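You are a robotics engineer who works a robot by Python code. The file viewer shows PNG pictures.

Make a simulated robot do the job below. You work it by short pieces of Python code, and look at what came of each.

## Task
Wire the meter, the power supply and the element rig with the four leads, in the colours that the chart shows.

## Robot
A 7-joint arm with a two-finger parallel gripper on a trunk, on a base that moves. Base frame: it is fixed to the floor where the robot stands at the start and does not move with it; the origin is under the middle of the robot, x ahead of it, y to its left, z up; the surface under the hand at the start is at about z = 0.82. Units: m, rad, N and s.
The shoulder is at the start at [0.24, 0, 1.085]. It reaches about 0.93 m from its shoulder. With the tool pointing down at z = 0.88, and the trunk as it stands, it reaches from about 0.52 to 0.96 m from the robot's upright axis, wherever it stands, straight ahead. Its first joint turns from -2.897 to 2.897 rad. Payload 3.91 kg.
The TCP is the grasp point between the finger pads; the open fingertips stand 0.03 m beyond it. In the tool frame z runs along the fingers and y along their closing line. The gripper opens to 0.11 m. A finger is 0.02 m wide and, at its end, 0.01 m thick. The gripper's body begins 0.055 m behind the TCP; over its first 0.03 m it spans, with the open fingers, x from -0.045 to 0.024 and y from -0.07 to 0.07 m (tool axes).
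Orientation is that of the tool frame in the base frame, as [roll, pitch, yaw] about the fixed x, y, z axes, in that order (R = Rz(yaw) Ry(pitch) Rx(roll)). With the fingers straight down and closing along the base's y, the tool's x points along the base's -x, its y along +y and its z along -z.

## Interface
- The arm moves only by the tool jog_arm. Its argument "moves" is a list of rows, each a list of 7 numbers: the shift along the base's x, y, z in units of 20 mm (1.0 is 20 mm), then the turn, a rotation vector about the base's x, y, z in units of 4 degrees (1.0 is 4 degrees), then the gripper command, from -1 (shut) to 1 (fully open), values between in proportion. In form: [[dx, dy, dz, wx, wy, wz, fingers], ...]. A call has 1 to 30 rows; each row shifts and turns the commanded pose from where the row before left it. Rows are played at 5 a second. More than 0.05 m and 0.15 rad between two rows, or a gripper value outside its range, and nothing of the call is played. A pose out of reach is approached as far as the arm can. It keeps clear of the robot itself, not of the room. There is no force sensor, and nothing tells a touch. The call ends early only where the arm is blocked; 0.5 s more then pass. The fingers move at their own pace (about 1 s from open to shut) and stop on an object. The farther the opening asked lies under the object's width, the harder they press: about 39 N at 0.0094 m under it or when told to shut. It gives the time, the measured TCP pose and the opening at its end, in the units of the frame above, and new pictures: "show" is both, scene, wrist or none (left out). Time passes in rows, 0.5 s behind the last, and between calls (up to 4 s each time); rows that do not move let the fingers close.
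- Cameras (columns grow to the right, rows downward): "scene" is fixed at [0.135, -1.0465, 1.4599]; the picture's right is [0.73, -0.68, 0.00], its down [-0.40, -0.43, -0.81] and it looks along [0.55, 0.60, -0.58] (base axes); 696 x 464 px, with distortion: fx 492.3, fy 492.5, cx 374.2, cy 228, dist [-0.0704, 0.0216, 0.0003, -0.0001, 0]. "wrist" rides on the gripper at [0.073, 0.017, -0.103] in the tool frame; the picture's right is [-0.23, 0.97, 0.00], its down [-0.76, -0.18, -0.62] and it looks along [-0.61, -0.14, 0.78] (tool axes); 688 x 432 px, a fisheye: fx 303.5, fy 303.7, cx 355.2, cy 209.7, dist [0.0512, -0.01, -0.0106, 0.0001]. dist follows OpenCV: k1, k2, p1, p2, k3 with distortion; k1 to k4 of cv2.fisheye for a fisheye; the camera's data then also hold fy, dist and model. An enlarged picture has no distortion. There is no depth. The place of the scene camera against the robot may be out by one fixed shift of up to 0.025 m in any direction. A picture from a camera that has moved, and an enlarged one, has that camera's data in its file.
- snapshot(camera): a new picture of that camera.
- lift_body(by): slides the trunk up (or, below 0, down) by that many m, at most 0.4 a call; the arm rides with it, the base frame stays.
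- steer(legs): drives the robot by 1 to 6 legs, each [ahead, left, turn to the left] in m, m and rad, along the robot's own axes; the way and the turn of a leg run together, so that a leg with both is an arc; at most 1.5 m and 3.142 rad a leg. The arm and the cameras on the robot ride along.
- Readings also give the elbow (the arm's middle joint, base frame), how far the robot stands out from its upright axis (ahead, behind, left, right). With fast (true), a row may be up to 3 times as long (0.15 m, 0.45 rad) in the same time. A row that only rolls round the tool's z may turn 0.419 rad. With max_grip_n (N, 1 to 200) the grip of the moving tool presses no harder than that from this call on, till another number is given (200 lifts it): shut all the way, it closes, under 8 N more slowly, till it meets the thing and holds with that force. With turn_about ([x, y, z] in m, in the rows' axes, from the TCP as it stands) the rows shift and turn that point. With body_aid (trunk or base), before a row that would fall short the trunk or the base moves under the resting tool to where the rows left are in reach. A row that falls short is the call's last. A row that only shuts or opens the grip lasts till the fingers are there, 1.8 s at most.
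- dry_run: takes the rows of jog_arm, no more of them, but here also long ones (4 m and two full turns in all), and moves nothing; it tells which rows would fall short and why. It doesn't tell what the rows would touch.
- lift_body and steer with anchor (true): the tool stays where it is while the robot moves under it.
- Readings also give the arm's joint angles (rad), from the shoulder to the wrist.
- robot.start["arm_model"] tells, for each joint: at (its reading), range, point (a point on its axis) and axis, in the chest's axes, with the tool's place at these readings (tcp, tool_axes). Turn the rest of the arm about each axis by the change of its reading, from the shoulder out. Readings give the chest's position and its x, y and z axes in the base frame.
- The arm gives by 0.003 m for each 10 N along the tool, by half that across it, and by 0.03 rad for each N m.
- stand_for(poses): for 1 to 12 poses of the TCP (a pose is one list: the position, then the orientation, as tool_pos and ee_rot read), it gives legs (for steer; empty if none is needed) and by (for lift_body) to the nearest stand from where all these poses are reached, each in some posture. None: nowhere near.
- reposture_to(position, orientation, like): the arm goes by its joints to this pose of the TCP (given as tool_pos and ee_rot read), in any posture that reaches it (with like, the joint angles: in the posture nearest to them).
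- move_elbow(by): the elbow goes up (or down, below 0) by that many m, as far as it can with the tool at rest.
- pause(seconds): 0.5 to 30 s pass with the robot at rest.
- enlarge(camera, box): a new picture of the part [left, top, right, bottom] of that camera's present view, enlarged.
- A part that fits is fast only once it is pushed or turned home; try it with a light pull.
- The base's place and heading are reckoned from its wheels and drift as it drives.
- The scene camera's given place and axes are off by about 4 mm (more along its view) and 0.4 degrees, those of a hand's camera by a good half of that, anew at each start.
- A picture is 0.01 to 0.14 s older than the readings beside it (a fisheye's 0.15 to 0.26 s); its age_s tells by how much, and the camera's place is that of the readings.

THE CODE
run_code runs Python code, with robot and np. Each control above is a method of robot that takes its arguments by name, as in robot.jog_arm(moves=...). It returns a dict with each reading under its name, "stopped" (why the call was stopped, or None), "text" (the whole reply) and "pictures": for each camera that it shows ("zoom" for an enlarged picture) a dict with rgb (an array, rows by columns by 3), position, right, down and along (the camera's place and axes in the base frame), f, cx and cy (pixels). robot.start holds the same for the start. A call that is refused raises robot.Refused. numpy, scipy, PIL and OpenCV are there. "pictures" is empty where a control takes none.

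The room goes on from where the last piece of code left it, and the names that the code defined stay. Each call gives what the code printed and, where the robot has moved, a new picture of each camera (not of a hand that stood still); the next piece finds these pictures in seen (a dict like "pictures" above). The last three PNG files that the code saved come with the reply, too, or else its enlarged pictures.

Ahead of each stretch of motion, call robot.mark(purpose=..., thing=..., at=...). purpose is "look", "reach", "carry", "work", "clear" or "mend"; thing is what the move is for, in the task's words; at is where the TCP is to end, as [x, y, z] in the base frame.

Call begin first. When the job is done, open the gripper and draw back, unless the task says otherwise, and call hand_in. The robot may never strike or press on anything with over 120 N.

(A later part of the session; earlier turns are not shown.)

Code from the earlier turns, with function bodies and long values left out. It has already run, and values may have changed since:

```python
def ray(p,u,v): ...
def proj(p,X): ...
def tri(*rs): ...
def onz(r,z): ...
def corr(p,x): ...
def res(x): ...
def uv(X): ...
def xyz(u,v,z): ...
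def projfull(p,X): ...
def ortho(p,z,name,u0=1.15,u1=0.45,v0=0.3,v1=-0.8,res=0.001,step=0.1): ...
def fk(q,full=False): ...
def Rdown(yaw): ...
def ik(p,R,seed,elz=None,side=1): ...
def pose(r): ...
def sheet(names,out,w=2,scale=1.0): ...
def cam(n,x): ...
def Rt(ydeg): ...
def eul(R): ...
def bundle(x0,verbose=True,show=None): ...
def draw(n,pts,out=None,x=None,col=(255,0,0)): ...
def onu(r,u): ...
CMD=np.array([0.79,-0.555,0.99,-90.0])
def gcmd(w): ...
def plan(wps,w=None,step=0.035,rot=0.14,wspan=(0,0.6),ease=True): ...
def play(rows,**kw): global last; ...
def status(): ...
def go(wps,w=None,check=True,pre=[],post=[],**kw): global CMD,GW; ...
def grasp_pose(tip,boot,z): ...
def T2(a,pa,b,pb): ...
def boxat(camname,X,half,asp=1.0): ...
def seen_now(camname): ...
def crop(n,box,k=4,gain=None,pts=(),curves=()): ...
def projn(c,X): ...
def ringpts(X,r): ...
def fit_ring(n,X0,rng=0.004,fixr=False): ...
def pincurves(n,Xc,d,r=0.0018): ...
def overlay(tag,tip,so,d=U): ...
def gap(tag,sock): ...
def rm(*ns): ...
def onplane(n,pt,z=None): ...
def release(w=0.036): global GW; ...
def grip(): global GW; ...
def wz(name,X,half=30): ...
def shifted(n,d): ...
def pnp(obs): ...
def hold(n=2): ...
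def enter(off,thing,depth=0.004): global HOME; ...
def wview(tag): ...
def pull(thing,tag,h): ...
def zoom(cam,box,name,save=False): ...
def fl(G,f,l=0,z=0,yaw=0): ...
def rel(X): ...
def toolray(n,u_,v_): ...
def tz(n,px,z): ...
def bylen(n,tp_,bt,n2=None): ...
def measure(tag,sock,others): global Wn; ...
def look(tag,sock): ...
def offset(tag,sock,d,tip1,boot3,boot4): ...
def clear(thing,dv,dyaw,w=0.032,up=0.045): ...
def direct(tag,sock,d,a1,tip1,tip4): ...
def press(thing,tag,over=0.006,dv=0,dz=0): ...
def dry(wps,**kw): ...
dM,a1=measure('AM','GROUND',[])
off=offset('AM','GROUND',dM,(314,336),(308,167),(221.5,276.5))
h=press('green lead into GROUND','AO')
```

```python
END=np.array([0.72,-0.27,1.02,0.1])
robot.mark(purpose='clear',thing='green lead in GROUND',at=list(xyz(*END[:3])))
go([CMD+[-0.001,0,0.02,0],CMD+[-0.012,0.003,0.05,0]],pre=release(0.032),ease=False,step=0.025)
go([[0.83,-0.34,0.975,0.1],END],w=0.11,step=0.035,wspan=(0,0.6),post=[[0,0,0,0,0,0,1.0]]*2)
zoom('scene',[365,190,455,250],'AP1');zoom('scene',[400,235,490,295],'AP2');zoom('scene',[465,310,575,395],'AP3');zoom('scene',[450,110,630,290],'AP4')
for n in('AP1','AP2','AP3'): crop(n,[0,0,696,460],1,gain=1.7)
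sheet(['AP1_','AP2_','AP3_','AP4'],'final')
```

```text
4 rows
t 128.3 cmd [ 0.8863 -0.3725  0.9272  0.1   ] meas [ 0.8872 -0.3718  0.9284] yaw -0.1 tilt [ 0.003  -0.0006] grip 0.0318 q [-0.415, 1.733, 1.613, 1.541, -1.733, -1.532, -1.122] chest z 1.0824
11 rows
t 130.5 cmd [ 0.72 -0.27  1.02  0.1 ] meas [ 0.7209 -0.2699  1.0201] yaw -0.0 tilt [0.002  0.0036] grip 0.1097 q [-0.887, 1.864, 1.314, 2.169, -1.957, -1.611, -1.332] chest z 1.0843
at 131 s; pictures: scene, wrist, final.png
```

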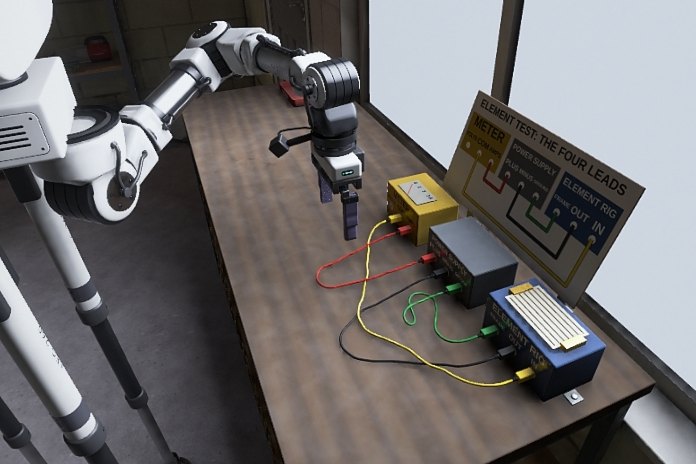

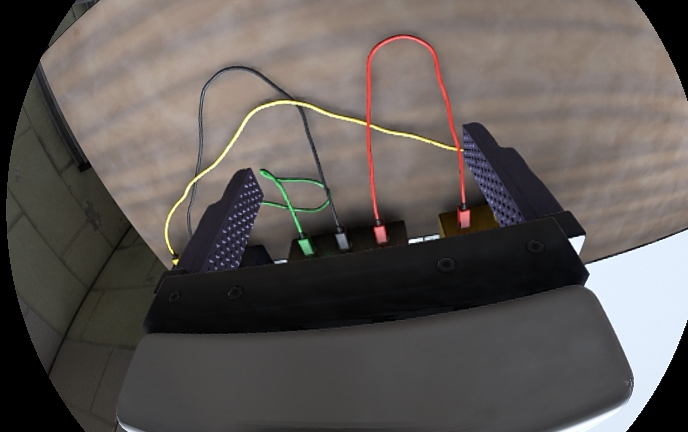

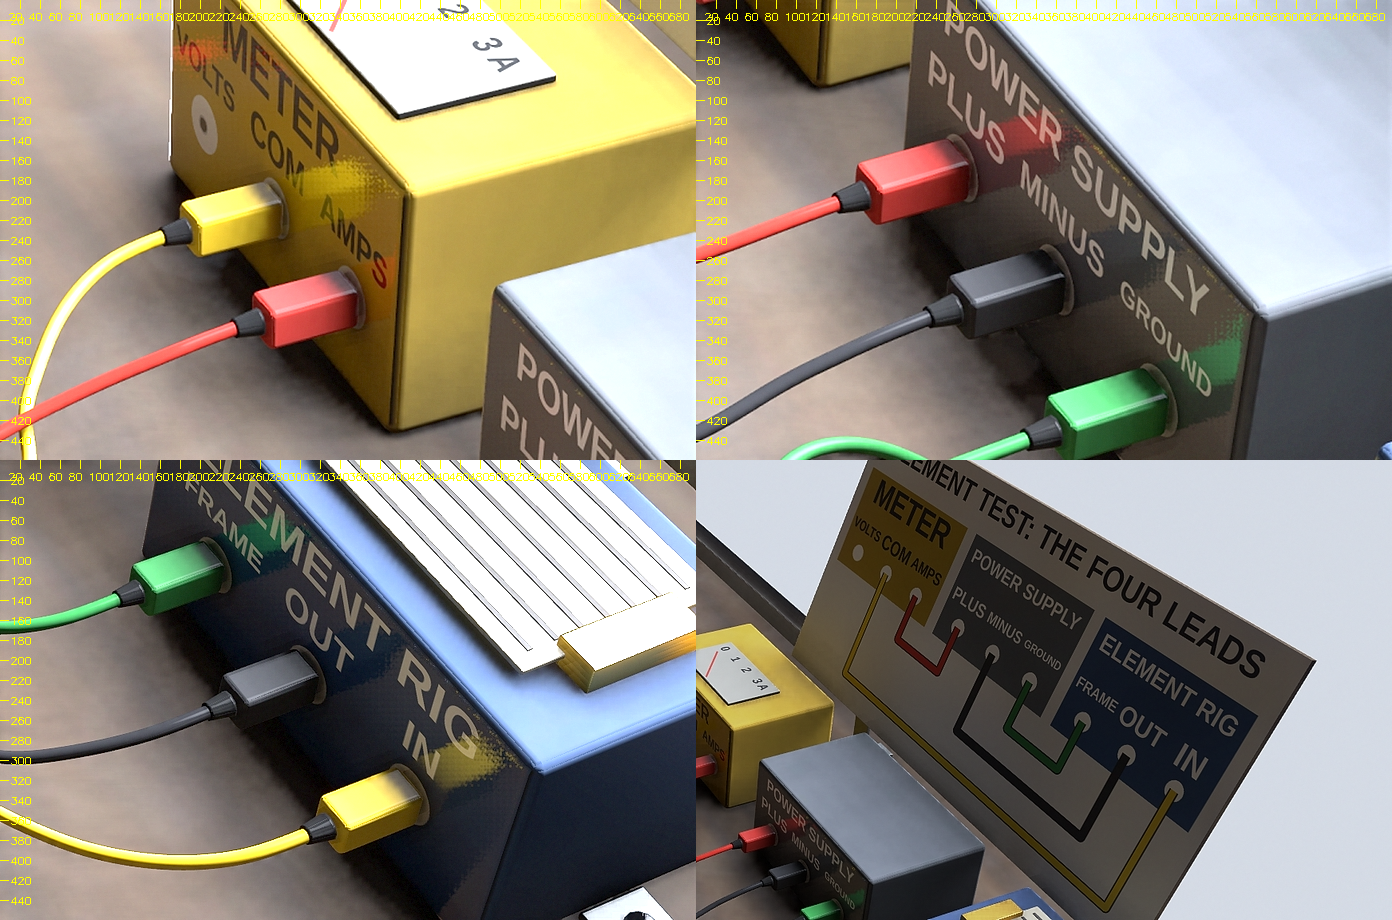

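Request:
hand_in()

```text
Handed in.
```

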